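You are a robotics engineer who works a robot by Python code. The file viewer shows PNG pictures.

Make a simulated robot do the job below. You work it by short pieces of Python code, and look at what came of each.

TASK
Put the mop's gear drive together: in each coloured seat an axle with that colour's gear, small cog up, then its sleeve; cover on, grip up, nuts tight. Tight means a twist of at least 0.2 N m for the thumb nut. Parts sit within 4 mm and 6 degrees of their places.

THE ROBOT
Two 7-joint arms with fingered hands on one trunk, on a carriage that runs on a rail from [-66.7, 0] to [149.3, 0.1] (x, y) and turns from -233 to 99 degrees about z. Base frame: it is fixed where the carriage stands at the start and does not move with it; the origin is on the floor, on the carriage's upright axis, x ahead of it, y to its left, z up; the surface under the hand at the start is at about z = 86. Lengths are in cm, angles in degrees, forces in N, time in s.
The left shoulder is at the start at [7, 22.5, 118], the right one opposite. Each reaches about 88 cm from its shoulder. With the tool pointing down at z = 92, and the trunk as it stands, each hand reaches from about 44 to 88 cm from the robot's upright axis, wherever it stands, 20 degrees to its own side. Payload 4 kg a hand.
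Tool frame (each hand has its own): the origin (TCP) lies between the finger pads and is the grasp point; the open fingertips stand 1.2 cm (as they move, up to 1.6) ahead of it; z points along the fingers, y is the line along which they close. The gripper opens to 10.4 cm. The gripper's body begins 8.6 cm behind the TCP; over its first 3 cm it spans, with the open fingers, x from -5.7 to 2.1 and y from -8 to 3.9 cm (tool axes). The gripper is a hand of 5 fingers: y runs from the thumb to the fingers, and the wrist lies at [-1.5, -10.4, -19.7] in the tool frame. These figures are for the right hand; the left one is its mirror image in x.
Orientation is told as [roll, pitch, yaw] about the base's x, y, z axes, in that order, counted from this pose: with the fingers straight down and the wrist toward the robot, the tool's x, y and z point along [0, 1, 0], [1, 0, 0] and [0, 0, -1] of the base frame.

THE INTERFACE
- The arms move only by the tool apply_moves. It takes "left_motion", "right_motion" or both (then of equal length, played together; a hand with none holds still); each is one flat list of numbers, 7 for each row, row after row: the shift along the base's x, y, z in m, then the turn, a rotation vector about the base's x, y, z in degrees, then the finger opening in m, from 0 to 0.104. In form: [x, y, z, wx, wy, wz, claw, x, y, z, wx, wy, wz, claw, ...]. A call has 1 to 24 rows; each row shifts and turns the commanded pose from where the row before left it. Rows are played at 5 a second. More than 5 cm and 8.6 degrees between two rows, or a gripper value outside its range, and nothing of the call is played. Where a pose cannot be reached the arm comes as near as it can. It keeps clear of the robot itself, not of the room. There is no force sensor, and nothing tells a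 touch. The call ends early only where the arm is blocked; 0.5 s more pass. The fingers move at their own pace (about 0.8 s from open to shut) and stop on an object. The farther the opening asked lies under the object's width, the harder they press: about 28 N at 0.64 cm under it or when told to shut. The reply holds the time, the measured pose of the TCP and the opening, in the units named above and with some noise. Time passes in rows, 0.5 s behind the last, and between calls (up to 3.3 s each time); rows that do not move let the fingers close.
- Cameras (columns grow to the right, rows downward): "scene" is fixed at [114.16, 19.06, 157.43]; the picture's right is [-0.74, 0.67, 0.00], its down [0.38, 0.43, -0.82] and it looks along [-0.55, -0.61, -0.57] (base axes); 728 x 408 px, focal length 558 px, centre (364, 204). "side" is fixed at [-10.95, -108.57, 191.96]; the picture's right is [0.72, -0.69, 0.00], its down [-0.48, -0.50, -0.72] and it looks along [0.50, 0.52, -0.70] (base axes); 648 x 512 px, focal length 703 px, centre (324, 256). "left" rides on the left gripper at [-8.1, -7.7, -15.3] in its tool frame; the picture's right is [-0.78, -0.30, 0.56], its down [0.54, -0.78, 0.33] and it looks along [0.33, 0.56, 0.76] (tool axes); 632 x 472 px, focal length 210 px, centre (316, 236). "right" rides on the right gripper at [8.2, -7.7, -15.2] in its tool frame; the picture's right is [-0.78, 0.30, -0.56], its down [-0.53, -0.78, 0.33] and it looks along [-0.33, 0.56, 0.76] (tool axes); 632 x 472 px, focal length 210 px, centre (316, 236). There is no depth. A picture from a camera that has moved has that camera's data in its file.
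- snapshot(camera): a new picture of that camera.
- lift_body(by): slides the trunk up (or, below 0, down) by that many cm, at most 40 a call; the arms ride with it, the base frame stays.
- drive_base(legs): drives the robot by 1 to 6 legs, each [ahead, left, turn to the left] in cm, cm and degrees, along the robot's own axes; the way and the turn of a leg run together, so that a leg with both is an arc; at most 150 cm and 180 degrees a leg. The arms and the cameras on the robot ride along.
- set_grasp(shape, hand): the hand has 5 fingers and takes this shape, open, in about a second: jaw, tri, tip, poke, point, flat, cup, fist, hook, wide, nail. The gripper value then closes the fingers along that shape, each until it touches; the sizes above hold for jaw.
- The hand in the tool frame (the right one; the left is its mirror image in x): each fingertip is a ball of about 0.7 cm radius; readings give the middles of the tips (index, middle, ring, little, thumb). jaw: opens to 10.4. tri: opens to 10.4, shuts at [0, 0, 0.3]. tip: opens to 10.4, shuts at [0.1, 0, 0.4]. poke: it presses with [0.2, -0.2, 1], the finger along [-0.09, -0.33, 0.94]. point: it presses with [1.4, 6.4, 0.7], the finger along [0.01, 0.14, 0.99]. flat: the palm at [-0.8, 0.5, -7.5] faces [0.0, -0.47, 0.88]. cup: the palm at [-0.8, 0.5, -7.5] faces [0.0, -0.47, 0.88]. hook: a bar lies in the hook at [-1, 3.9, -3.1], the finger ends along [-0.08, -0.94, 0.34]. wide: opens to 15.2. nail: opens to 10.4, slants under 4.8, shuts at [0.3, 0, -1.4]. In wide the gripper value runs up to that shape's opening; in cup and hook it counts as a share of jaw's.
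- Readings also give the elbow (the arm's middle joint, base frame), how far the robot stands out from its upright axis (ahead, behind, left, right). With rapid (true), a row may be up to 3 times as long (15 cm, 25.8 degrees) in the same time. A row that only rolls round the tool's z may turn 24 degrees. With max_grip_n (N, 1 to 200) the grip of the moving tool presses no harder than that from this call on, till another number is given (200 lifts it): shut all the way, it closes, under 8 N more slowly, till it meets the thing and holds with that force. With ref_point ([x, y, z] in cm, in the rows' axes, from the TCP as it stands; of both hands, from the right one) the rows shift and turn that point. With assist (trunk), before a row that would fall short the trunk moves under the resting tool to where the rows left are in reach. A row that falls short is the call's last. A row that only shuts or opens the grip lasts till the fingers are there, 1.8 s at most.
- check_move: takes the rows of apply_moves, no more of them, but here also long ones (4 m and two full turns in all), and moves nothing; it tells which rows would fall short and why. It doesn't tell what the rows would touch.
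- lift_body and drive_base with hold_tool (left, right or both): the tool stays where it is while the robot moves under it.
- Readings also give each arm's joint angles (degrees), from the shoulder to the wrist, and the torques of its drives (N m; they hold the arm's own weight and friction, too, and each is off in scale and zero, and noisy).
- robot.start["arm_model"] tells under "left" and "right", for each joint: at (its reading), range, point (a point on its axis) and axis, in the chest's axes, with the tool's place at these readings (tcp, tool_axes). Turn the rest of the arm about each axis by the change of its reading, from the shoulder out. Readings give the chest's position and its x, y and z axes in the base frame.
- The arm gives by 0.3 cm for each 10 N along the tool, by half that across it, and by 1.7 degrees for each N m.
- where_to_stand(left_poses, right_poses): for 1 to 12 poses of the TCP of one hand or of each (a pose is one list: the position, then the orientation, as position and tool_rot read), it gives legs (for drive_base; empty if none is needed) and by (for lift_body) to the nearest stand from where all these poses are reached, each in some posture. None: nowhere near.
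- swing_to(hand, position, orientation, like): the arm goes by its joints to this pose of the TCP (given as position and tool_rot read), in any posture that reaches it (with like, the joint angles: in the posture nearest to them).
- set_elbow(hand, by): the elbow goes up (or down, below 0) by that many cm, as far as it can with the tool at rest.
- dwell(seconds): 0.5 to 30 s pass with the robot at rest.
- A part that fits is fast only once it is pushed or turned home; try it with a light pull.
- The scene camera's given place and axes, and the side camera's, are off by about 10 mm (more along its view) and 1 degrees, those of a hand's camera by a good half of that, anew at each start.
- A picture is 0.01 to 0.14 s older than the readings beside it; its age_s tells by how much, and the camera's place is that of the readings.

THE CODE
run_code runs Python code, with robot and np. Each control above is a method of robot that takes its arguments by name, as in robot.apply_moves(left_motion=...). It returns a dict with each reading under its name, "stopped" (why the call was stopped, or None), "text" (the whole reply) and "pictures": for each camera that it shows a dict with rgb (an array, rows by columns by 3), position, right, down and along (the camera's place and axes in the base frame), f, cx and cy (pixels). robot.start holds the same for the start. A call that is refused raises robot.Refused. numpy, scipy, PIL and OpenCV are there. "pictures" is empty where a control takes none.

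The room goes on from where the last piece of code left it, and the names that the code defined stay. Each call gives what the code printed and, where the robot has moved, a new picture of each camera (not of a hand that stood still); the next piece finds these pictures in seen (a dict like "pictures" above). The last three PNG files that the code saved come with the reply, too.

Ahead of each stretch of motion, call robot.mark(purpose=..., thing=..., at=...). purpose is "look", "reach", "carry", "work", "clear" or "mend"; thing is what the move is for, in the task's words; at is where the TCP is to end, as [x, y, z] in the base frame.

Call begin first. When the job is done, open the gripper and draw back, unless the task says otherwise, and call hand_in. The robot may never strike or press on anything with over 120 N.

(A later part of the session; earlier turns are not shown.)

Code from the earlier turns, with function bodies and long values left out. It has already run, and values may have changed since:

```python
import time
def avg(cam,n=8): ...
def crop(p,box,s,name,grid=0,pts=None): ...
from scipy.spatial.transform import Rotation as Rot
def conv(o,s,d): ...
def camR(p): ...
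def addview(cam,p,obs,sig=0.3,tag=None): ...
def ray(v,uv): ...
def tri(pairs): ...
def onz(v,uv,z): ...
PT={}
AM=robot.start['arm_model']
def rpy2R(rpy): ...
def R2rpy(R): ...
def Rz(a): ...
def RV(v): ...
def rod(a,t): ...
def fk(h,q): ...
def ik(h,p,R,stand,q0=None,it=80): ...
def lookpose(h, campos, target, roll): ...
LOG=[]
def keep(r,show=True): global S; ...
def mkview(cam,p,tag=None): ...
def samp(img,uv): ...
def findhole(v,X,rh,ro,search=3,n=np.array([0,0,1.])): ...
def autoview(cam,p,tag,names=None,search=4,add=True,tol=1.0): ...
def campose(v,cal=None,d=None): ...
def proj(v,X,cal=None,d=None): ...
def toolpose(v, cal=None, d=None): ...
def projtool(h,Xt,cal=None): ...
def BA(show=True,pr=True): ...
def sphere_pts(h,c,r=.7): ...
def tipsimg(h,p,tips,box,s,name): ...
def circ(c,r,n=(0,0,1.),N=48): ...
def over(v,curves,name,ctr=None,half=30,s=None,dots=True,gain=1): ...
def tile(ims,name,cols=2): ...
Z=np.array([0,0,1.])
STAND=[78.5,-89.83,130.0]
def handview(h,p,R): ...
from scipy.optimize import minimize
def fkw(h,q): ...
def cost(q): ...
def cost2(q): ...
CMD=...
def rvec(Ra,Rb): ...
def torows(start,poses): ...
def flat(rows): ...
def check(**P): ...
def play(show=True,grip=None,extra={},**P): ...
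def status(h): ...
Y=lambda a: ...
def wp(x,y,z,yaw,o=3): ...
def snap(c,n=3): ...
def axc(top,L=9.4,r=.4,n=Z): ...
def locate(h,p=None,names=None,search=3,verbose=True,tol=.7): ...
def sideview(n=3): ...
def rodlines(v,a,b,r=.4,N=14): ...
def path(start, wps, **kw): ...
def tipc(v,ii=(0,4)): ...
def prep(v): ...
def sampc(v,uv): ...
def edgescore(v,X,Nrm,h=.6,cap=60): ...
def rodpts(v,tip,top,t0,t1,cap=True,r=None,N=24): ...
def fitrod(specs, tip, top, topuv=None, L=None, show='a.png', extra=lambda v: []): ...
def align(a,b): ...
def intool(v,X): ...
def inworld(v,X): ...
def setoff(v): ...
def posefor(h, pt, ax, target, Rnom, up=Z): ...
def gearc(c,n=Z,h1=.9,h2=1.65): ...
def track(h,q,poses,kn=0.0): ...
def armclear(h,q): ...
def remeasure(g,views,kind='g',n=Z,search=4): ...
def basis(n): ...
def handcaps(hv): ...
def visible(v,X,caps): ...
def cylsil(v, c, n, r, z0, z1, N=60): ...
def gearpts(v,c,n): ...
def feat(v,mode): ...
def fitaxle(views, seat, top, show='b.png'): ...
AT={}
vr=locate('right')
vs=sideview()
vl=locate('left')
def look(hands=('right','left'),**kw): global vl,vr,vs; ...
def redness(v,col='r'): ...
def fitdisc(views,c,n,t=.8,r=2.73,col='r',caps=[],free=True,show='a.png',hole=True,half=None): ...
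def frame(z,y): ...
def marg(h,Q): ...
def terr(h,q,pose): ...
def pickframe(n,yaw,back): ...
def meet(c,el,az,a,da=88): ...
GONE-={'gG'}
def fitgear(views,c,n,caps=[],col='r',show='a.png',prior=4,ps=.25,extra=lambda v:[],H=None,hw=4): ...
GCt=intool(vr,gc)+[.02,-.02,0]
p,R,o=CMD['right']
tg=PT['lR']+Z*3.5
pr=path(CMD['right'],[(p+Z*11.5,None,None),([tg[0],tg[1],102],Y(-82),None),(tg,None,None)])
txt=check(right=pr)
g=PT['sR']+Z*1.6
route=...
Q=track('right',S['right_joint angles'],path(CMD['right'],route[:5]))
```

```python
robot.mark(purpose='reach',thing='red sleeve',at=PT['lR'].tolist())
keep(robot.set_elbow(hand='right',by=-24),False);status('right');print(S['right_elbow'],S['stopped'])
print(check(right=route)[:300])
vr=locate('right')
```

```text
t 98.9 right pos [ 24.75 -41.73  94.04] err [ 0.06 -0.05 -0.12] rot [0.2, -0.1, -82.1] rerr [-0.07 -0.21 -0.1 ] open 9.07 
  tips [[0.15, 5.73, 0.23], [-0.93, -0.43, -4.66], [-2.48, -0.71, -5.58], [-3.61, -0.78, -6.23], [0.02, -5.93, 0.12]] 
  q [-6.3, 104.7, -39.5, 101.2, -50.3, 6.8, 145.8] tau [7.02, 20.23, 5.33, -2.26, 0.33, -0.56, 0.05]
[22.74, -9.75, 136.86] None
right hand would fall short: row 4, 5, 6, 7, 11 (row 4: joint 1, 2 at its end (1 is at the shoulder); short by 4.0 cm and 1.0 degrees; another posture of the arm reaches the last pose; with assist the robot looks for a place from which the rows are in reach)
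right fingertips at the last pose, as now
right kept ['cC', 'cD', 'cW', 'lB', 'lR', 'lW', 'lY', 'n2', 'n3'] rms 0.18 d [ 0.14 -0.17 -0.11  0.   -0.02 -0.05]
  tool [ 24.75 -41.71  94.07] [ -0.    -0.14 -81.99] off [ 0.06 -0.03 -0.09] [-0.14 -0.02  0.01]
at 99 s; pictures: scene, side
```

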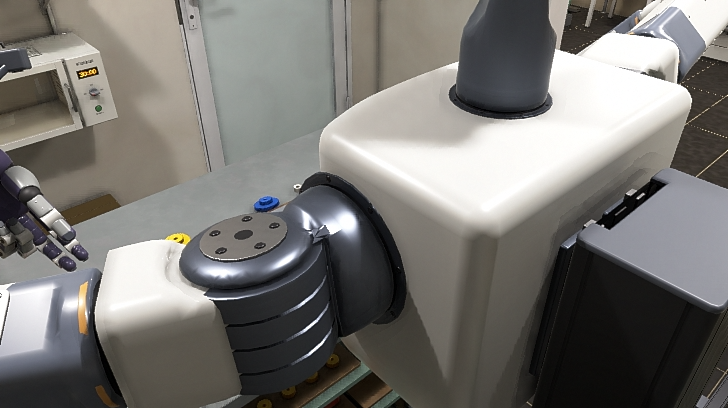

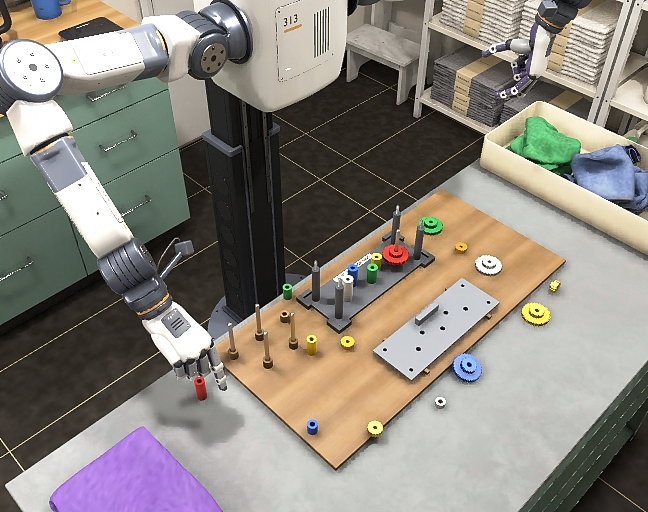

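```python
L=[l for l in LOG if 'cmd' in l];a=L[-3];print(a['right_joint angles'],len(pr))
for kn in(0,.05,.2): print(kn,track('right',a['right_joint angles'],pr,kn)[[3,6,9,12,15,-1]].round())
q0=S['right_joint angles'];rng=np.random.default_rng(0);res=[]
for yp in(-100,-82,-60,-40,-20):
  for vy in(-42,-52,-62):
    for yv in(-100,-80,-55,-30):
      W=[wp(24.7,-41.7,90.2,yp),wp(25,-42,101,yp),wp(48,vy,104,yv),wp(73.5,-44.4,104,-80)]
      P_=path(CMD['right'],W,rnd=1);Q=track('right',q0,P_)
      res.append((terr('right',Q[-1],P_[-1]),marg('right',Q),yp,vy,yv,Q[-1].round()))
for r in sorted(res,key=lambda r:r[0]-r[1]*.01)[:12]: print(np.round(r[:2],1),*r[2:])
```

```text
[29.6, 27.3, -66.7, 120.0, -0.9, -88.7, 60.2] 20
0 [[  38.   25.  -59.  130.   10. -105.   56.]
 [  31.   46.  -46.  139.   23.  -94.   53.]
 [  17.   74.  -31.  138.   38.  -68.   51.]
 [   6.  105.  -33.  128.   49.  -30.   53.]
 [ -18.  128.  -37.  112.   71.   11.   42.]
 [ -29.  116.  -30.  101.   69.   11.   37.]]
0.05 [[  37.   25.  -59.  130.    9. -105.   55.]
 [  32.   46.  -47.  139.   23.  -94.   53.]
 [  19.   75.  -34.  138.   38.  -67.   52.]
 [   9.  104.  -36.  128.   50.  -31.   51.]
 [ -21.  131.  -37.  112.   77.   14.   38.]
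 [ -28.  116.  -31.  101.   67.   10.   38.]]
0.2 [[  36.   24.  -58.  130.    9. -105.   54.]
 [  33.   47.  -49.  139.   23.  -93.   55.]
 [  24.   76.  -40.  138.   38.  -66.   54.]
 [  17.  102.  -42.  128.   52.  -33.   48.]
 [  12.  111.  -47.  112.  101.  -15.   -2.]
 [  24.   99.  -62.  101.  103.  -15.  -14.]]
[6.7 0. ] -82 -52 -30 [-66. 147.  56. 131.  47. -66. 109.]
[6.7 0. ] -100 -52 -30 [-66. 147.  56. 131.  47. -66. 109.]
[6.7 0. ] -82 -42 -30 [-66. 147.  56. 131.  47. -66. 109.]
[6.7 0. ] -100 -42 -30 [-66. 147.  56. 131.  47. -66. 109.]
[6.7 0. ] -100 -62 -30 [-66. 147.  56. 131.  47. -66. 109.]
[6.7 0. ] -82 -62 -30 [-66. 147.  56. 131.  47. -66. 109.]
[6.7 0. ] -60 -42 -55 [-66. 147.  56. 131.  47. -66. 109.]
[6.7 0. ] -82 -52 -55 [-66. 147.  56. 131.  47. -66. 109.]
[6.7 0. ] -100 -42 -55 [-66. 147.  56. 131.  47. -66. 109.]
[6.8 0. ] -100 -52 -55 [-66. 147.  56. 131.  47. -66. 109.]
[6.8 0. ] -82 -42 -55 [-66. 147.  56. 131.  47. -66. 109.]
[6.8 0. ] -100 -62 -55 [-66. 147.  56. 131.  47. -66. 109.]
at 99 s; pictures: none, as the robot has not moved
```

```python
def simelbow(h,q,by):
    rg=np.array(AM[h]['range']);q=np.array(q,float);x0,Rx0,P0=fkw(h,q);z0=P0[3][2]
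    for k in range(600):
        x,Rx,P_,A_=fk(h,q);J=np.vstack([np.cross(A_,x-P_).T/30,A_.T]);nv=np.linalg.svd(J)[2][-1]
        dz=(np.cross(A_[:3],P_[3]-P_[:3])[:,2])@nv[:3];nv=nv*np.sign(dz*by)
        q2=track(h,q+nv*2,[(x0,Rx0,0)])[-1]
        if marg(h,q2[None])<3 or (fkw(h,q2)[2][3][2]-fkw(h,q)[2][3][2])*by<=0: break
        q=q2
        if abs(fkw(h,q)[2][3][2]-z0)>=abs(by): break
    return q,fkw(h,q)[2][3][2]
print(simelbow('right',[-29.8,116.9,-30.3,101.1,71.2,11.7,35.5],-24))
for yp in(-130,-115,-100,-82,-65,-50,-35,-20):
    P_=path(CMD['right'],[wp(24.7,-41.7,90.2,yp)]);q1=track('right',q0,P_)[-1]
    qa,za=simelbow('right',q1,-22)
    P2=path(P_[-1],[wp(24.7,-41.7,102,yp)]);q2=track('right',q1,P2)[-1];qb,zb=simelbow('right',q2,-25)
    print(yp,q1.round(),'down',qa.round(),round(za),'| lifted',q2.round(),qb.round(),round(zb))
```

```text
(array([ 50.94,  98.21, -84.92, 101.14, -83.1 ,  19.01, 168.93]), np.float64(131.9458379637899))
-130 [-56. 135. -20. 109.  -1. -32. 171.] down [-56. 135. -20. 109.  -1. -32. 171.] 142 | lifted [-33. 145. -34. 118.   1. -21. 171.] [-33. 145. -34. 118.   1. -21. 171.] 152
-115 [-51. 127. -21. 107. -18. -27. 165.] down [ 108.   96. -144.  107.   33.  -36.   73.] 128 | lifted [-27. 138. -36. 116. -18. -17. 168.] [ 112.  106. -122.  116.   53.  -55.   47.] 126
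-100 [-44. 117. -22. 103. -36. -18. 160.] down [ 110.   98. -143.  103.   49.  -26.   43.] 127 | lifted [-17. 128. -38. 112. -37.  -7. 165.] [ 121.  110. -127.  112.   65.  -52.   21.] 124
-82 [-18.  99. -30.  97. -55.   5. 147.] down [  99.   96. -134.   97.  -88.   19.  169.] 128 | lifted [  5. 114. -45. 106. -45.  13. 146.] [ 48. 105. -73. 106. -79.  29. 169.] 135
-65 [ 13.  93. -53.  90. -41.  23. 114.] down [ 108.   94. -143.   90.  -54.   27.  123.] 128 | lifted [ 16. 107. -49.  99. -38.  29. 122.] [ 160.  122. -143.   99.  -97.   76.  145.] 113
-50 [ 19.  89. -54.  83. -39.  37.  99.] down [  -6.   44.   29.   83. -105.   83.  116.] 106 | lifted [ 22. 102. -49.  92. -39.  44. 108.] [ 147.  108. -144.   92.  -76.   68.  127.] 121
-35 [ 22.  85. -52.  76. -44.  52.  89.] down [   7.   37.   34.   76. -116.  102.   98.] 104 | lifted [ 27.  96. -47.  86. -43.  59.  98.] [ 137.   98. -144.   86.  -60.   68.  107.] 126
-20 [ 27.  79. -51.  70. -50.  66.  79.] down [  15.   37.   33.   70. -121.  112.   83.] 105 | lifted [ 32.  89. -46.  79. -50.  73.  89.] [ 12.  52.  25.  79. -98. 112. 100.] 111
at 99 s; pictures: none, as the robot has not moved
```

```python
P_=path(CMD['right'],[wp(24.7,-41.7,90.2,-82),wp(24.7,-41.7,107,-82)],rnd=.1);q1=track('right',q0,P_)[-1];print(q1)
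for pe in([73.5,-46,108],[66,-52,108],[55,-55,108]):
  qe=track('right',[38,25,-59,130,10,-105,56],path(wp(73.5,-44.4,102,-82),[wp(*pe,-80)]))[-1];print(pe,qe)
  for u in np.linspace(0,1,7):
    x,R,P_=fkw('right',q1+(qe-q1)*u);print('  ',x.round(),R2rpy(R).round(),'elbow',P_[3].round(),'wrist',P_[5].round())
```

```text
[ 10.29 119.3  -44.97 107.64 -42.01  18.13 146.19]
[73.5, -46, 108] [  45.2    21.04  -48.32  128.59   26.11 -111.4    52.65]
   [ 25. -42. 107.] [ -0.   0. -82.] elbow [ 26.  -6. 145.] wrist [ 22. -32. 127.]
   [ 32. -51. 106.] [  6. -23. -85.] elbow [ 23.  -7. 136.] wrist [ 27. -34. 120.]
   [ 38. -57. 107.] [ 13. -36. -98.] elbow [ 22. -10. 127.] wrist [ 35. -37. 116.]
   [ 45. -60. 106.] [  19.  -35. -110.] elbow [ 25. -14. 119.] wrist [ 44. -39. 115.]
   [ 54. -59. 105.] [  16.  -25. -111.] elbow [ 29. -20. 113.] wrist [ 54. -40. 117.]
   [ 65. -54. 105.] [   9.  -12. -100.] elbow [ 37. -26. 109.] wrist [ 63. -39. 122.]
   [ 73. -46. 108.] [  0.   0. -80.] elbow [ 45. -31. 108.] wrist [ 70. -36. 128.]
[66, -52, 108] [ 45.16  32.16 -40.42 121.85  34.69 -99.79  43.39]
   [ 25. -42. 107.] [ -0.   0. -82.] elbow [ 26.  -6. 145.] wrist [ 22. -32. 127.]
   [ 31. -51. 108.] [  4. -23. -84.] elbow [ 23.  -7. 137.] wrist [ 26. -34. 121.]
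   [ 35. -57. 109.] [  8. -37. -95.] elbow [ 22.  -9. 129.] wrist [ 32. -37. 118.]
   [ 39. -61. 109.] [  13.  -38. -107.] elbow [ 23. -13. 122.] wrist [ 40. -40. 117.]
   [ 47. -61. 107.] [  11.  -28. -110.] elbow [ 27. -18. 116.] wrist [ 48. -42. 119.]
   [ 56. -58. 106.] [   6.  -14. -100.] elbow [ 32. -24. 112.] wrist [ 56. -43. 123.]
   [ 66. -52. 108.] [  0.   0. -80.] elbow [ 39. -29. 110.] wrist [ 63. -42. 128.]
[55, -55, 108] [ 41.35  46.68 -31.34 116.4   46.01 -87.9   32.16]
   [ 25. -42. 107.] [ -0.   0. -82.] elbow [ 26.  -6. 145.] wrist [ 22. -32. 127.]
   [ 29. -51. 109.] [  1. -23. -83.] elbow [ 23.  -6. 139.] wrist [ 25. -34. 123.]
   [ 32. -57. 112.] [  3. -37. -92.] elbow [ 22.  -8. 132.] wrist [ 30. -37. 121.]
   [ 34. -61. 112.] [   5.  -38. -103.] elbow [ 22. -11. 126.] wrist [ 35. -40. 121.]
   [ 38. -61. 110.] [   5.  -30. -107.] elbow [ 24. -15. 120.] wrist [ 40. -43. 122.]
   [ 46. -60. 108.] [  2. -15. -99.] elbow [ 28. -19. 116.] wrist [ 46. -44. 124.]
   [ 55. -55. 108.] [ -0.  -0. -80.] elbow [ 32. -24. 113.] wrist [ 52. -45. 128.]
at 99 s; pictures: none, as the robot has not moved
```

```python
setoff(vr);PT['lR']=np.array([24.68,-41.69,90.63])
pg,Rg=posefor('right',np.array([.06,-.1,-.55]),None,PT['lR'],Y(-82))
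play(right=path(CMD['right'],[(pg,Rg,3.2)],vmax=1.2,acc=.5))
play(right=[(pg,Rg,0)],grip=6)
GONE|={'lR'}
robot.mark(purpose='carry',thing='red sleeve',at=[73.5,-44.4,102])
play(right=path(CMD['right'],[(pg+Z*3,None,None)],vmax=1.2,acc=.5))
look(('right',));caps=handcaps(vr)
RS=.9
def fitcyl(views,top,n,L,r=RS,caps=[],col='r',show='a.png',prior=4,ps=.15,H=[],extra=lambda v:[],half=None):
    def pts(v,c,nn):
        X,U,near=cylsil(v,c,nn,r,0,-L,N=28);t=campose(v)[1]
        P_=c-np.outer(np.linspace(.1,.9,max(2,int(L*4))),nn*L);s=np.cross(nn,P_-t);s/=np.linalg.norm(s,axis=1)[:,None]
        return np.concatenate([X,P_+r*s,P_-r*s]),np.concatenate([U,s,-s])
    e1,e2,n=basis(n);M=[visible(v,pts(v,top,n)[0],caps) for v in views]
    def un(x): m=n+e1*x[3]/3+e2*x[4]/3;return top+x[:3],m/np.linalg.norm(m)
    def cost(x):
        cc,nn=un(x);s=0
        for v,m in zip(views,M):
            if not m.any(): continue
            X,U=pts(v,cc,nn);s-=edgescore(redness(v,col) if col!='w' else v,X[m],U[m],h=.9,cap=120).sum()/60
        for v,uv in H: s+=8*np.log1p(np.sum((proj(v,cc)-uv)**2)/2)
        return s+.5*(x[3]**2+x[4]**2)/(np.radians(prior)*3)**2+.5*np.sum(x[:3]**2)/ps**2
    best=None
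    for st in([0,0],[.15,0],[-.15,0],[0,.15],[0,-.15]):
        x0=np.r_[0,0,0,st]*1.
        for sc_ in(.1,.04):
            s=minimize(cost,x0,method='Nelder-Mead',options=dict(initial_simplex=np.vstack([x0,x0+np.eye(5)*sc_]),xatol=.004,fatol=.01,maxfev=300));x0=s.x
        if best is None or s.fun<best.fun: best=s
    cc,nn=un(best.x);print('cyl top',cc,'bottom',cc-nn*L,'lean',np.degrees(nn[:2]),'n',[int(m.sum()) for m in M],'score %.1f'%best.fun)
    if show: tile([over(v,[pts(v,cc,nn)[0][m] if m.any() else cc[None],circ(cc,.45,nn,12)]+extra(v),None,ctr=cc-nn*L/2,half=half or {'right':33,'left':26,'side':20,'scene':20}[v['cam']],gain=1.3) for v,m in zip(views,M)],show)
    return cc,nn
sc_,sn=fitcyl([vr,vs],inworld(vr,[.06,-.1,-.55]),Z,4.7,caps=[(a,b,r*.85) for a,b,r in caps])
STt,SNt=intool(vr,sc_),vr['tR'].T@sn;print(STt,np.degrees(SNt[:2]))
```

```text
t 102.7 right pos [ 24.71 -41.95  90.03] err [ 0.14 -0.18 -0.14] rot [0.1, -0.1, -82.1] rerr [-0.22 -0.13 -0.09] open 3.1 
  tips [[0.04, 2.31, 0.48], [-0.93, -0.43, -4.66], [-2.51, -0.67, -5.49], [-3.59, -0.76, -6.14], [-0.02, -2.51, 0.31]] 
  q [-18.3, 99.3, -29.4, 97.1, -54.3, 5.3, 146.5] tau [7.27, 18.65, 5.3, -2.18, 0.22, -0.43, 0.12]
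t 104.3 right pos [ 24.7  -41.94  90.01] err [ 0.13 -0.17 -0.16] rot [0.1, -0.1, -82.1] rerr [-0.22 -0.13 -0.09] open 1.31 
  tips [[0.15, 1.41, 0.41], [-0.89, -0.36, -5.24], [-2.41, -0.7, -6.03], [-3.64, -0.78, -6.62], [0.02, -1.43, 0.34]] 
  q [-18.3, 99.3, -29.4, 97.0, -54.3, 5.3, 146.5] tau [7.23, 18.67, 5.03, -1.97, 0.3, -0.59, 0.1]
t 105.6 right pos [ 24.64 -41.86  93.06] err [ 0.07 -0.09 -0.11] rot [0.2, -0.1, -82.1] rerr [-0.21 -0.23 -0.09] open 1.31 
  tips [[0.15, 1.41, 0.41], [-0.91, -0.19, -5.88], [-2.54, -0.38, -6.61], [-3.69, -0.63, -7.01], [0.02, -1.43, 0.34]] 
  q [-9.2, 103.4, -37.2, 99.9, -49.5, 6.4, 144.4] tau [7.66, 20.23, 4.74, -2.53, 0.35, -0.47, 0.06]
right kept ['cC', 'cD', 'lB', 'lW', 'lY', 'n3'] rms 0.20 d [ 0.05 -0.04 -0.04 -0.02 -0.03  0.  ]
  tool [ 24.64 -41.87  93.05] [  0.01  -0.16 -81.98] off [ 0.07 -0.1  -0.12] [-0.29 -0.05  0.03]
cyl top [ 24.72 -41.72  93.81] bottom [ 24.59 -41.72  89.11] lean [ 1.58 -0.  ] n [42, 20] score -73.7
[ 0.1  -0.14 -0.76] [1.58 0.38]
at 106 s; pictures: scene, right, side, a.png
```

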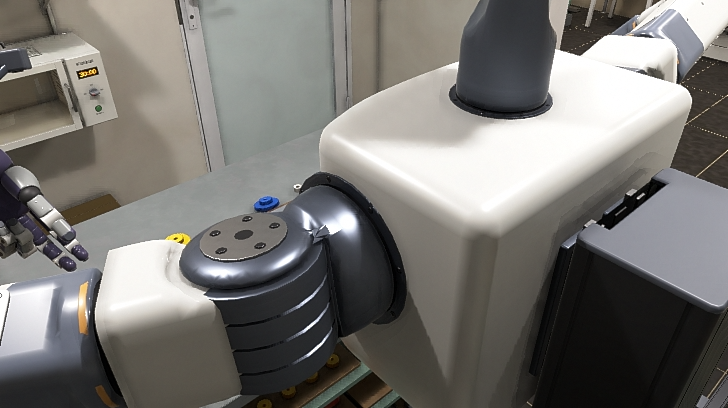

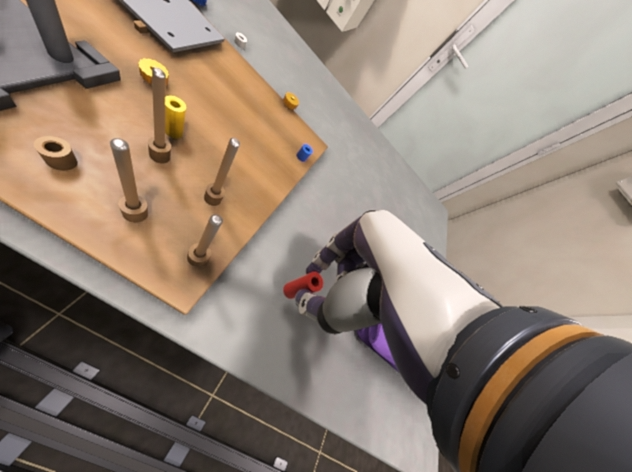

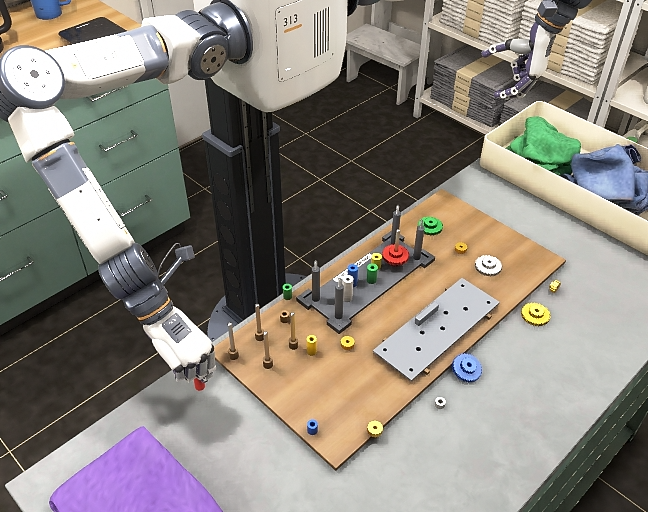

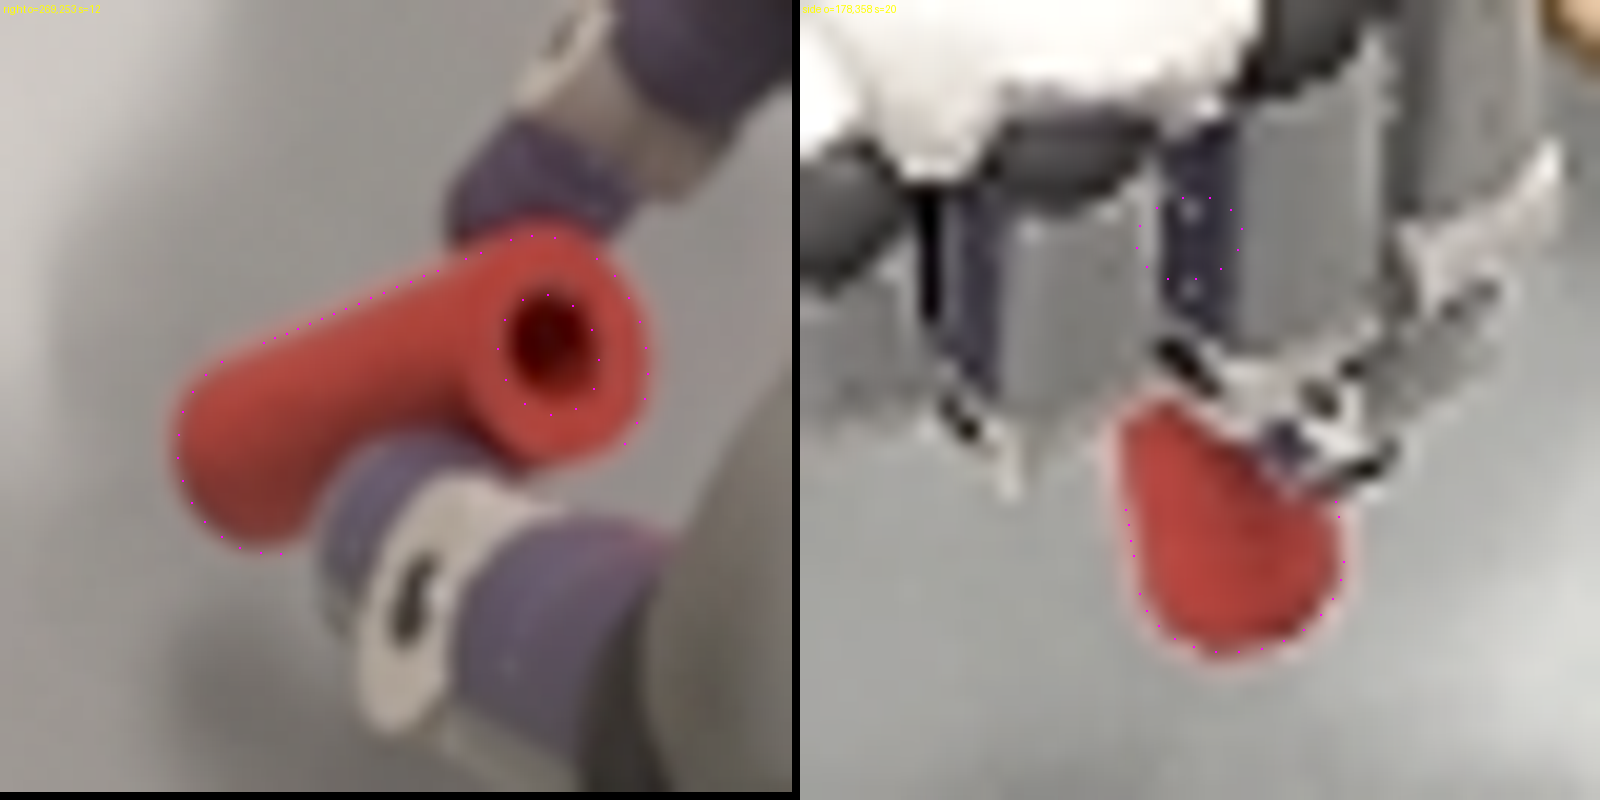

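```python
p,R,o=CMD['right']
play(right=path(CMD['right'],[([p[0],p[1],106.5],None,None)],vmax=3.5,acc=1.2),show=False)
pe=np.array([73.4,-44.6,106.5]);qe=track('right',[38,25,-59,130,10,-105,56],path(wp(73.5,-44.4,102,-82),[wp(*pe,-78)]))[-1];print(qe)
keep(robot.swing_to(hand='right',position=pe.tolist(),orientation=[0,0,-78],like=qe.tolist()),False)
CMD['right']=[pe,Y(-78),0];status('right');print(S['stopped'])
look();caps=handcaps(vr)
RS=.94
sc_,sn=fitcyl([vr,vs,vl],inworld(vr,[.08,-.05,-.7]),Z,4.7,r=RS,caps=[(a,b,r*.85) for a,b,r in caps])
STt,SNt=intool(vr,sc_),vr['tR'].T@sn;print(STt,np.degrees(SNt[:2]))
AT['R']=fitaxle([vr,vs,vl],PT['sR']+Z*1.7,AT['R'])
```

```text
[  42.69   22.86  -49.66  130.96   25.38 -109.35   52.41]
Traceback (most recent call last):
  File "code66", line 5, in <module>
    keep(robot.swing_to(hand='right',position=pe.tolist(),orientation=[0,0,-78],like=qe.tolist()),False)
         ~~~~~~~~~~~~~~^^^^^^^^^^^^^^^^^^^^^^^^^^^^^^^^^^^^^^^^^^^^^^^^^^^^^^^^^^^^^^^^^^^^^^^^^^
Refused: it found no way there; nothing moved
at 107 s; pictures: scene, right, side
```

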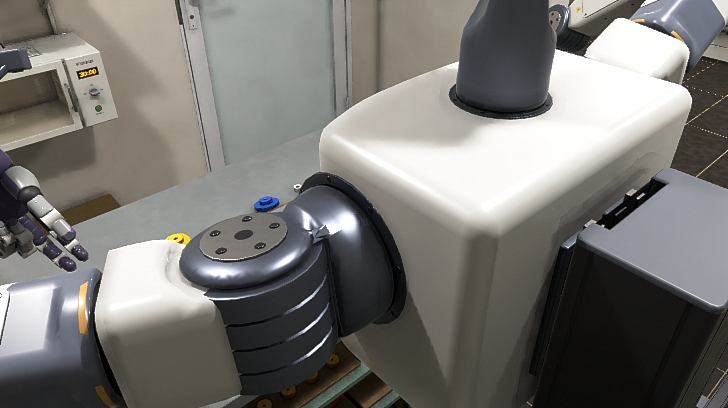

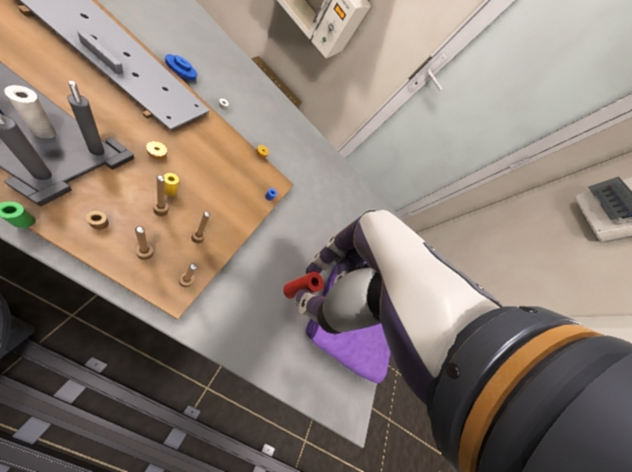

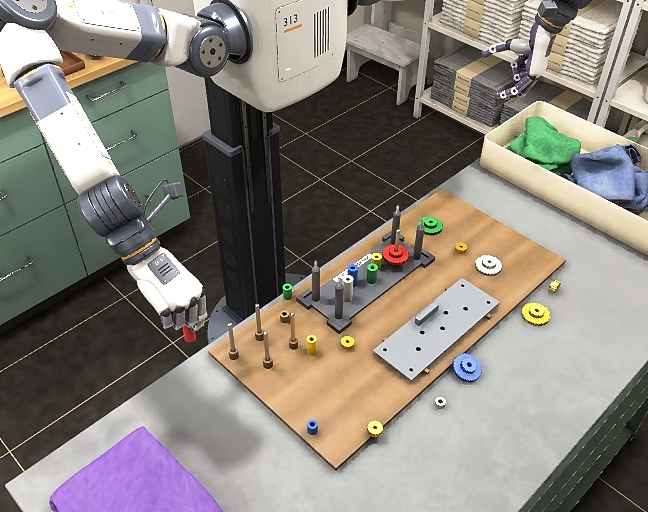

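```python
q1=np.array(S['right_joint angles']);print(q1);x0=fkw('right',q1)[0];C=[]
for pe,yw in(([73.4,-44.6,106.5],-78),([68,-50,107],-80),([62,-54,107],-80),([56,-56,107],-85),([50,-56,107],-85),([45,-55,107],-85),([40,-52,107],-85)):
    pe=np.array(pe,float);qe=track('right',[38,25,-59,130,10,-105,56],path(wp(73.5,-44.4,102,-82),[wp(*pe,yw)]))[-1]
    X=np.array([fkw('right',q1+(qe-q1)*u)[0] for u in np.linspace(0,1,15)]);d=(pe-x0)/np.linalg.norm(pe-x0)
    dev=np.linalg.norm(np.cross(X-x0,d),axis=1).max();dev2=np.linalg.norm(X-(x0+np.outer(np.linspace(0,1,15),pe-x0)),axis=1).max()
    qb=track('right',qe,path(wp(*pe,yw),[wp(73.5,-44.4,103,-80)]))[-1]
    print(pe,qe.round(),'dev %.1f %.1f zmin %.1f'%(dev,dev2,X[:,2].min()),qb.round());C.append((pe,yw,qe))
```

```text
[  8.1 119.6 -44.1 107.3 -38.   17.1 142.7]
[ 73.4 -44.6 106.5] [  43.   23.  -50.  131.   25. -109.   52.] dev 15.3 15.6 zmin 102.7 [  39.   24.  -53.  130.   20. -105.   54.]
[ 68. -50. 107.] [  44.   30.  -43.  125.   32. -102.   47.] dev 14.4 14.8 zmin 104.6 [  39.   24.  -53.  130.   20. -105.   55.]
[ 62. -54. 107.] [ 43.  38. -38. 119.  38. -93.  39.] dev 13.9 14.2 zmin 105.6 [  39.   24.  -53.  130.   20. -105.   55.]
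[ 56. -56. 107.] [ 42.  43. -34. 115.  40. -90.  37.] dev 13.8 13.9 zmin 106.3 [  39.   25.  -53.  130.   21. -105.   55.]
[ 50. -56. 107.] [ 38.  51. -29. 113.  47. -84.  32.] dev 13.5 13.5 zmin 106.7 [  39.   25.  -54.  130.   21. -105.   55.]
[ 45. -55. 107.] [ 34.  59. -24. 112.  53. -78.  28.] dev 13.3 13.3 zmin 106.7 [  39.   25.  -54.  130.   21. -105.   55.]
[ 40. -52. 107.] [ 23.  71. -17. 114.  61. -69.  25.] dev 12.5 12.8 zmin 106.7 [  40.   25.  -54.  130.   21. -105.   55.]
at 107 s; pictures: none, as the robot has not moved
```

```python
done=False
for pe,yw,qe in C[2:]:
    try:
        keep(robot.swing_to(hand='right',position=pe.tolist(),orientation=[0,0,yw],like=qe.tolist()),False);done=True;break
    except robot.Refused as e: print(pe,e)
if done:
    CMD['right']=[pe,Y(yw),0];status('right');print(S['stopped'],S['right_elbow'])
```

```text
[ 62. -54. 107.] it found no way there; nothing moved
[ 56. -56. 107.] it found no way there; nothing moved
[ 50. -56. 107.] it found no way there; nothing moved
[ 45. -55. 107.] it found no way there; nothing moved
[ 40. -52. 107.] it found no way there; nothing moved
at 107 s; pictures: scene, side
```

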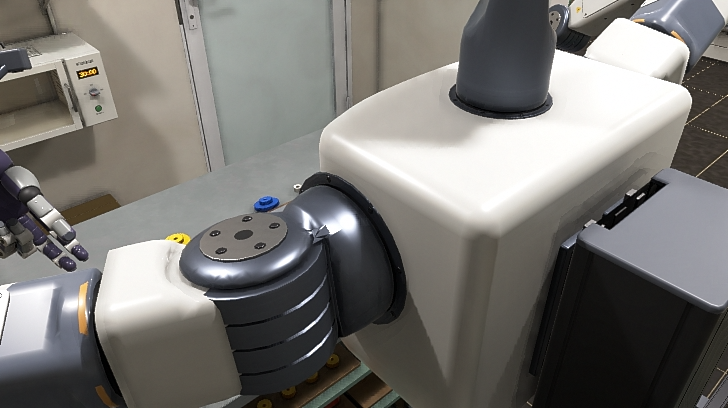

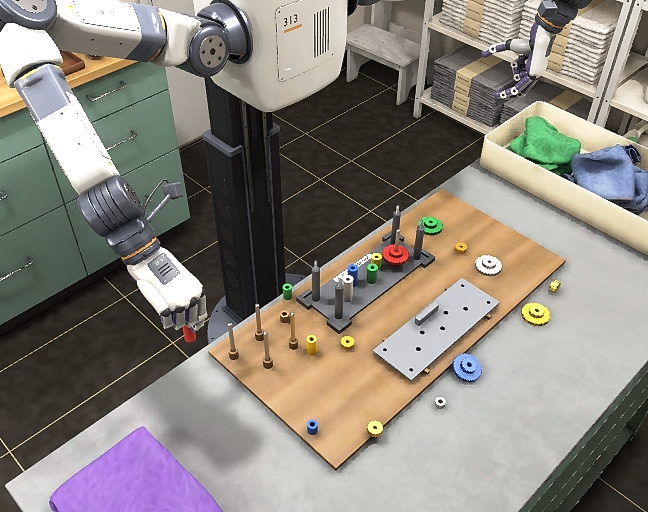

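```python
def simelbow2(h,q,by):
    q=np.array(q,float);x0,Rx0,P0=fkw(h,q);z0=P0[3][2];Q=[q];prev=None
    for k in range(200):
        x,Rx,P_,A_=fk(h,q);J=np.vstack([np.cross(A_,x-P_).T/30,A_.T]);nv=np.linalg.svd(J)[2][-1]
        dz=(np.cross(A_[:3],P_[3]-P_[:3])[:,2])@nv[:3];nv=nv*np.sign(dz*by)
        q2=track(h,q+nv*3,[(x0,Rx0,0)])[-1]
        if marg(h,q2[None])<4 or (fkw(h,q2)[2][3][2]-fkw(h,q)[2][3][2])*by<=0: break
        q=q2;Q.append(q)
        if abs(fkw(h,q)[2][3][2]-z0)>=abs(by): break
    return q,fkw(h,q)[2][3][2],len(Q)*3
for pe in([30,-46,106],[34,-48,106],[38,-50,106],[42,-52,106],[46,-52,106],[38,-58,106],[46,-60,106],[38,-44,106],[44,-46,106]):
  for yw in(-110,-95,-80):
    P_=path(CMD['right'],[wp(*pe,yw)]);qa=track('right',q1,P_)[-1]
    qb,zb,ln=simelbow2('right',qa,116-fkw('right',qa)[2][3][2])
    print(pe,yw,qa.round(),'->',qb.round(),round(zb),ln)
```

```text
[30, -46, 106] -110 [-28. 147. -29. 118. -16. -13. 172.] -> [-28. 147. -29. 118. -16. -13. 172.] 154 3
[30, -46, 106] -95 [-20. 136. -29. 114. -31.  -4. 164.] -> [ 144.  104. -143.  114.   66.  -61.   24.] 123 372
[30, -46, 106] -80 [-11. 123. -28. 110. -40.  10. 152.] -> [ -7. 119. -27. 110. -57.  14. 167.] 146 27
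[34, -48, 106] -110 [-31. 147. -23. 120.  -4. -15. 167.] -> [-31. 147. -23. 120.  -4. -15. 167.] 153 3
[34, -48, 106] -95 [-27. 143. -23. 117. -26.  -9. 168.] -> [-27. 143. -23. 117. -26.  -9. 168.] 153 3
[34, -48, 106] -80 [-20. 130. -20. 112. -38.   4. 157.] -> [-20. 129. -20. 112. -48.   5. 167.] 149 18
[38, -50, 106] -110 [-34. 147. -16. 120.  13. -17. 156.] -> [-34. 147. -16. 120.  13. -17. 156.] 152 3
[38, -50, 106] -95 [-32. 147. -18. 118. -18. -11. 168.] -> [-32. 147. -18. 118. -18. -11. 168.] 153 3
[38, -50, 106] -80 [-28. 137. -14. 114. -34.  -1. 161.] -> [-61.  93.  53. 114.  74. -46.  23.] 131 279
[42, -52, 106] -110 [-36. 147.  -8. 120.  33. -20. 140.] -> [-36. 147.  -8. 120.  33. -20. 140.] 152 3
[42, -52, 106] -95 [-35. 147. -12. 118.  -4. -13. 161.] -> [-35. 147. -12. 118.  -4. -13. 161.] 152 3
[42, -52, 106] -80 [-33. 145. -10. 114. -29.  -5. 165.] -> [-33. 145. -10. 114. -29.  -5. 165.] 152 3
[46, -52, 106] -110 [-37. 147.   3. 122.  48. -31. 124.] -> [-37. 147.   3. 122.  48. -31. 124.] 152 3
[46, -52, 106] -95 [-36. 147.  -6. 121.  14. -17. 146.] -> [-36. 147.  -6. 121.  14. -17. 146.] 152 3
[46, -52, 106] -80 [-35. 147.  -7. 118. -21.  -9. 163.] -> [-35. 147.  -7. 118. -21.  -9. 163.] 152 3
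[38, -58, 106] -110 [-43. 147. -13. 105.  16.  -8. 161.] -> [-43. 147. -13. 105.  16.  -8. 161.] 149 3
[38, -58, 106] -95 [-41. 147.  -9. 102. -17.  -3. 172.] -> [-41. 147.  -9. 102. -17.  -3. 172.] 150 3
[38, -58, 106] -80 [-40. 138.  -1.  98. -33.   7. 164.] -> [-40. 138.  -0.  98. -36.   7. 166.] 148 6
[46, -60, 106] -110 [-45. 147.   5. 106.  63. -22. 114.] -> [-45. 147.   5. 106.  63. -22. 114.] 149 3
[46, -60, 106] -95 [-44. 147.  -4. 105.   9.  -8. 158.] -> [-44. 147.  -4. 105.   9.  -8. 158.] 149 3
[46, -60, 106] -80 [-44. 147.   1. 101. -26.  -0. 171.] -> [-44. 147.   1. 101. -26.  -0. 171.] 149 3
[38, -44, 106] -110 [-27. 147. -22. 131.   6. -23. 158.] -> [-27. 147. -22. 131.   6. -23. 158.] 154 3
[38, -44, 106] -95 [-25. 147. -25. 128. -21. -17. 166.] -> [-25. 147. -25. 128. -21. -17. 166.] 155 3
[38, -44, 106] -80 [-18. 137. -25. 124. -34.  -6. 157.] -> [ 141.  103. -143.  124.   69.  -58.   18.] 124 369
[44, -46, 106] -110 [-30. 147.  -7. 132.  32. -31. 137.] -> [-30. 147.  -7. 132.  32. -31. 137.] 154 3
[44, -46, 106] -95 [-29. 147. -14. 130.   2. -21. 152.] -> [-29. 147. -14. 130.   2. -21. 152.] 154 3
[44, -46, 106] -80 [-27. 147. -16. 127. -27. -13. 162.] -> [-27. 147. -16. 127. -27. -13. 162.] 154 3
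at 107 s; pictures: none, as the robot has not moved
```

```python
def bfk(h,Q):
    m=AM[h];B=len(Q);R=np.tile(np.eye(3),(B,1,1));t=np.zeros((B,3));pts=[];axs=[]
    for i in range(7):
        a=np.array(m['axis'][i]);a=a/np.linalg.norm(a);p=np.array(m['point'][i]);K=np.array([[0,-a[2],a[1]],[a[2],0,-a[0]],[-a[1],a[0],0]])
        pts.append(R@p+t);axs.append(R@a);th=np.radians(Q[:,i]-m['at'][i])[:,None,None]
        Ri=np.eye(3)+np.sin(th)*K+(1-np.cos(th))*(K@K);t=t+np.einsum('bij,bj->bi',R,p-Ri@p);R=R@Ri
    Rb=Rz(STAND[1]);tb=np.array([STAND[0],0,STAND[2]])
    return (R@np.array(m['tcp'])+t)@Rb.T+tb,Rb@R@np.array(m['tool_axes']).T,np.stack(pts,1)@Rb.T+tb,np.stack(axs,1)@Rb.T
def btrack(h,q,Ps,Rs,it=2):
    rg=np.array(AM[h]['range']);B,N=Ps.shape[:2];Q=np.tile(np.array(q,float),(B,1));out=[];EL=[]
    for k in range(N):
        for _ in range(it):
            x,R,P_,A_=bfk(h,Q);E=Rs[:,k]@R.transpose(0,2,1)
            e=np.concatenate([(Ps[:,k]-x)/30,.5*np.stack([E[:,2,1]-E[:,1,2],E[:,0,2]-E[:,2,0],E[:,1,0]-E[:,0,1]],1)],1)
            J=np.concatenate([np.cross(A_,x[:,None]-P_)/30,A_],2)
            dq=np.einsum('bij,bj->bi',J,np.linalg.solve(J.transpose(0,2,1)@J+1e-4*np.eye(6),e[...,None])[...,0]);Q=Q+np.degrees(dq)
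        out.append(Q);EL.append(P_[:,3])
    return np.stack(out,1),np.stack(EL,1)
from scipy.interpolate import CubicSpline
def mkpaths(X,p0,R0_,p1,R1,N=50):
    B=len(X);K=X.shape[1]//6;X=X.reshape(B,K,6);u=np.linspace(0,1,K+2);s=np.linspace(0,1,N+1)[1:]
    Wm=CubicSpline(u,np.eye(K+2),bc_type='natural')(s)[:,1:-1];D=np.einsum('nk,bkj->bnj',Wm,X)
    Ps=p0+np.outer(s,p1-p0)+D[...,:3];base=Rot.from_rotvec(np.radians(np.outer(s,rvec(R0_,R1)))).as_matrix()@R0_
    Rs=Rot.from_rotvec(np.radians(D[...,3:].reshape(-1,3))).as_matrix().reshape(B,N,3,3)@base
    return Ps,Rs
p0,R0_,_=CMD['right'];p1=np.array([73.45,-44.5,104.]);R1=Y(-78);rg=np.array(AM['right']['range'])
def score(X):
    Ps,Rs=mkpaths(X,p0,R0_,p1,R1);Q,EL=btrack('right',q1,Ps,Rs)
    dP=np.linalg.norm(np.diff(Ps,axis=1),axis=2);dR=np.degrees(np.arccos(np.clip((np.einsum('bnij,bnij->bn',Rs[:,1:],Rs[:,:-1])-1)/2,-1,1)))
    c=np.sqrt(dP**2+(dR*.5)**2).sum(1)
    pen=lambda x:np.sum(np.maximum(x,0).reshape(len(X),-1)**2,1)
    c+=pen(rg[:,0]+8-Q)*.05+pen(Q-rg[:,1]+8)*.05+pen(103.5-Ps[...,2])*.5+pen(np.abs(np.diff(Q,axis=1))-9)*.1
    c+=pen(np.degrees(np.arccos(-Rs[...,2,2]))-55)*.02+pen(Ps[...,1]+38)*.2
    c+=np.maximum(Q[:,-1,1]-35,0)*3+np.maximum(Q[:,-1,5]+60,0)*2
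    return c,Q
t=time.time();best=(1e9,)
for run in range(4):
    mu=np.zeros(24);C_=np.diag(np.tile([8,8,5,28,28,35.],4)**2)
    for it in range(45):
        X=rng.multivariate_normal(mu,C_,300);c,Q=score(X);i=np.argsort(c)[:30];D=X[i]-mu;mu=X[i].mean(0);C_=.7*C_+.3*D.T@D/30
        if c[i[0]]<best[0]: best=(c[i[0]],X[i[0]].copy(),Q[i[0]].copy())
    print(run,c[i[0]].round(1),Q[i[0],-1].round(),round(time.time()-t))
print(best[0],best[1].reshape(4,6).round());print(best[2][::5].round())
```

```text
0 55.0 [  42.   25.  -53.  130.   24. -105.   55.] 21
1 54.6 [  40.   25.  -52.  130.   23. -105.   53.] 41
2 54.9 [  41.   25.  -53.  130.   24. -105.   54.] 60
3 54.8 [  43.   26.  -55.  130.   25. -104.   56.] 80
54.58999436749404 [[  5.  -0.  -2. -19. -10.   5.]
 [  2.  -2.  -2. -20. -12.   2.]
 [ -0.  -2.  -1. -14. -10.   3.]
 [ -1.  -2.  -1.  -7.  -7.   1.]]
[[ 11. 119. -46. 110. -38.  14. 142.]
 [ 26. 113. -60. 121. -38.   3. 135.]
 [ 32. 108. -67. 128. -40.  -8. 132.]
 [ 19. 104. -55. 131. -28. -17. 123.]
 [  3. 100. -36. 133.  -8. -23. 104.]
 [-11.  89. -14. 135.  21. -31.  72.]
 [  6.  72. -22. 136.  35. -49.  51.]
 [ 18.  60. -29. 137.  35. -66.  47.]
 [ 28.  47. -37. 136.  31. -82.  48.]
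 [ 35.  35. -46. 134.  26. -96.  51.]]
at 107 s; pictures: none, as the robot has not moved
```

```python
Ps,Rs=mkpaths(best[1][None],p0,R0_,p1,R1,N=400);Ps=Ps[0];Rs=Rs[0]
dl=np.r_[0,np.cumsum(np.sqrt(np.linalg.norm(np.diff(Ps,axis=0),axis=1)**2+(.55*np.array([np.linalg.norm(rvec(Rs[i],Rs[i+1])) for i in range(399)]))**2))]
n=22;v=np.minimum(np.minimum(np.arange(n)+1.,n-np.arange(n)),3);ss=np.cumsum(v)/v.sum()*dl[-1]
pr=[(Ps[i],Rs[i],0) for i in np.minimum(np.searchsorted(dl,ss-1e-9),399)]
Q=track('right',q1,pr);print(Q[::3].round(),Q[-1],min(armclear('right',q)[0] for q in Q))
txt=check(right=pr+[wp(73.5,-44.4,96,-78),wp(90,-50,100,-60)]);print(txt[:200]);assert txt.startswith('every row')
robot.mark(purpose='carry',thing='red sleeve',at=p1.tolist())
play(right=pr)
look();caps=handcaps(vr)
RS=.94
sc_,sn=fitcyl([vr,vs,vl],inworld(vr,[.08,-.05,-.7]),Z,4.7,r=RS,caps=[(a,b,r*.85) for a,b,r in caps])
STt,SNt=intool(vr,sc_),vr['tR'].T@sn;print(STt,np.degrees(SNt[:2]))
AT['R']=fitaxle([vr,vs,vl],PT['sR']+Z*1.7,AT['R'])
```

```text
[[  10.  119.  -46.  109.  -38.   15.  142.]
 [  20.  115.  -55.  118.  -38.    7.  137.]
 [  32.  110.  -66.  126.  -40.   -4.  133.]
 [  11.  103.  -46.  132.  -22.  -20.  117.]
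 [  -8.   49.    3.  136.   42.  -62.   24.]
 [  13.   40.  -18.  137.   31.  -82.   33.]
 [  26.   27.  -35.  134.   20. -100.   39.]
 [  32.   17.  -43.  130.   15. -109.   42.]] [  31.77   17.42  -43.35  130.3    15.06 -108.98   41.9 ] 7.798355932082515
every row is in reach
right fingertips at the last pose, as now bent (base frame): [[90.8, -51.2, 99.5], [89.2, -50.3, 105.8], [87.7, -51.0, 106.5], [86.5, -51.4, 106.9], [89.4, -48.9, 99.6]]
t 113.0 right pos [ 73.42 -44.62 103.98] err [-0.03 -0.12 -0.02] rot [-0.1, -0.1, -78.0] rerr [-0.12  0.08 -0.  ] open 1.3 
  tips [[0.19, 1.33, 0.42], [-0.91, -0.19, -5.88], [-2.54, -0.38, -6.61], [-3.69, -0.63, -7.01], [0.02, -1.43, 0.34]] 
  q [56.4, 32.6, -68.8, 130.1, 32.4, -97.1, 68.4] tau [14.34, 1.25, 5.54, 2.27, -0.36, 0.32, 0.08]
right kept ['cA', 'cB', 'cR', 'cY', 'gG', 'gW', 'gY', 'lG', 'lY', 'n1', 'n2', 'sB', 'sG', 'sW'] rms 0.18 d [ 0.02 -0.07 -0.05 -0.01  0.04  0.01]
  tool [ 73.45 -44.57 103.85] [ -0.31  -0.25 -77.97] off [-0.   -0.07 -0.15] [-0.31  0.25  0.03]
left kept ['cB', 'cY', 'gG', 'gW', 'n1'] rms 0.07 d [-0.07 -0.06 -0.07  0.09 -0.01 -0.09]
  tool [106.49 -39.93 117.61] [-20.06  53.26 -94.21] off [0.05 0.13 0.04] [ 0.   -0.12  0.02]
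cyl top [ 73.59 -44.48 104.5 ] bottom [ 73.24 -44.41  99.82] lean [ 4.24 -0.9 ] n [42, 29, 44] score -124.9
[ 0.16 -0.06 -0.66] [3.65 2.02]
axle top [ 73.47 -44.49  97.43] from seat [-0.02 -0.07  5.86]
at 113 s; pictures: scene, right, side, a.png, b.png
```

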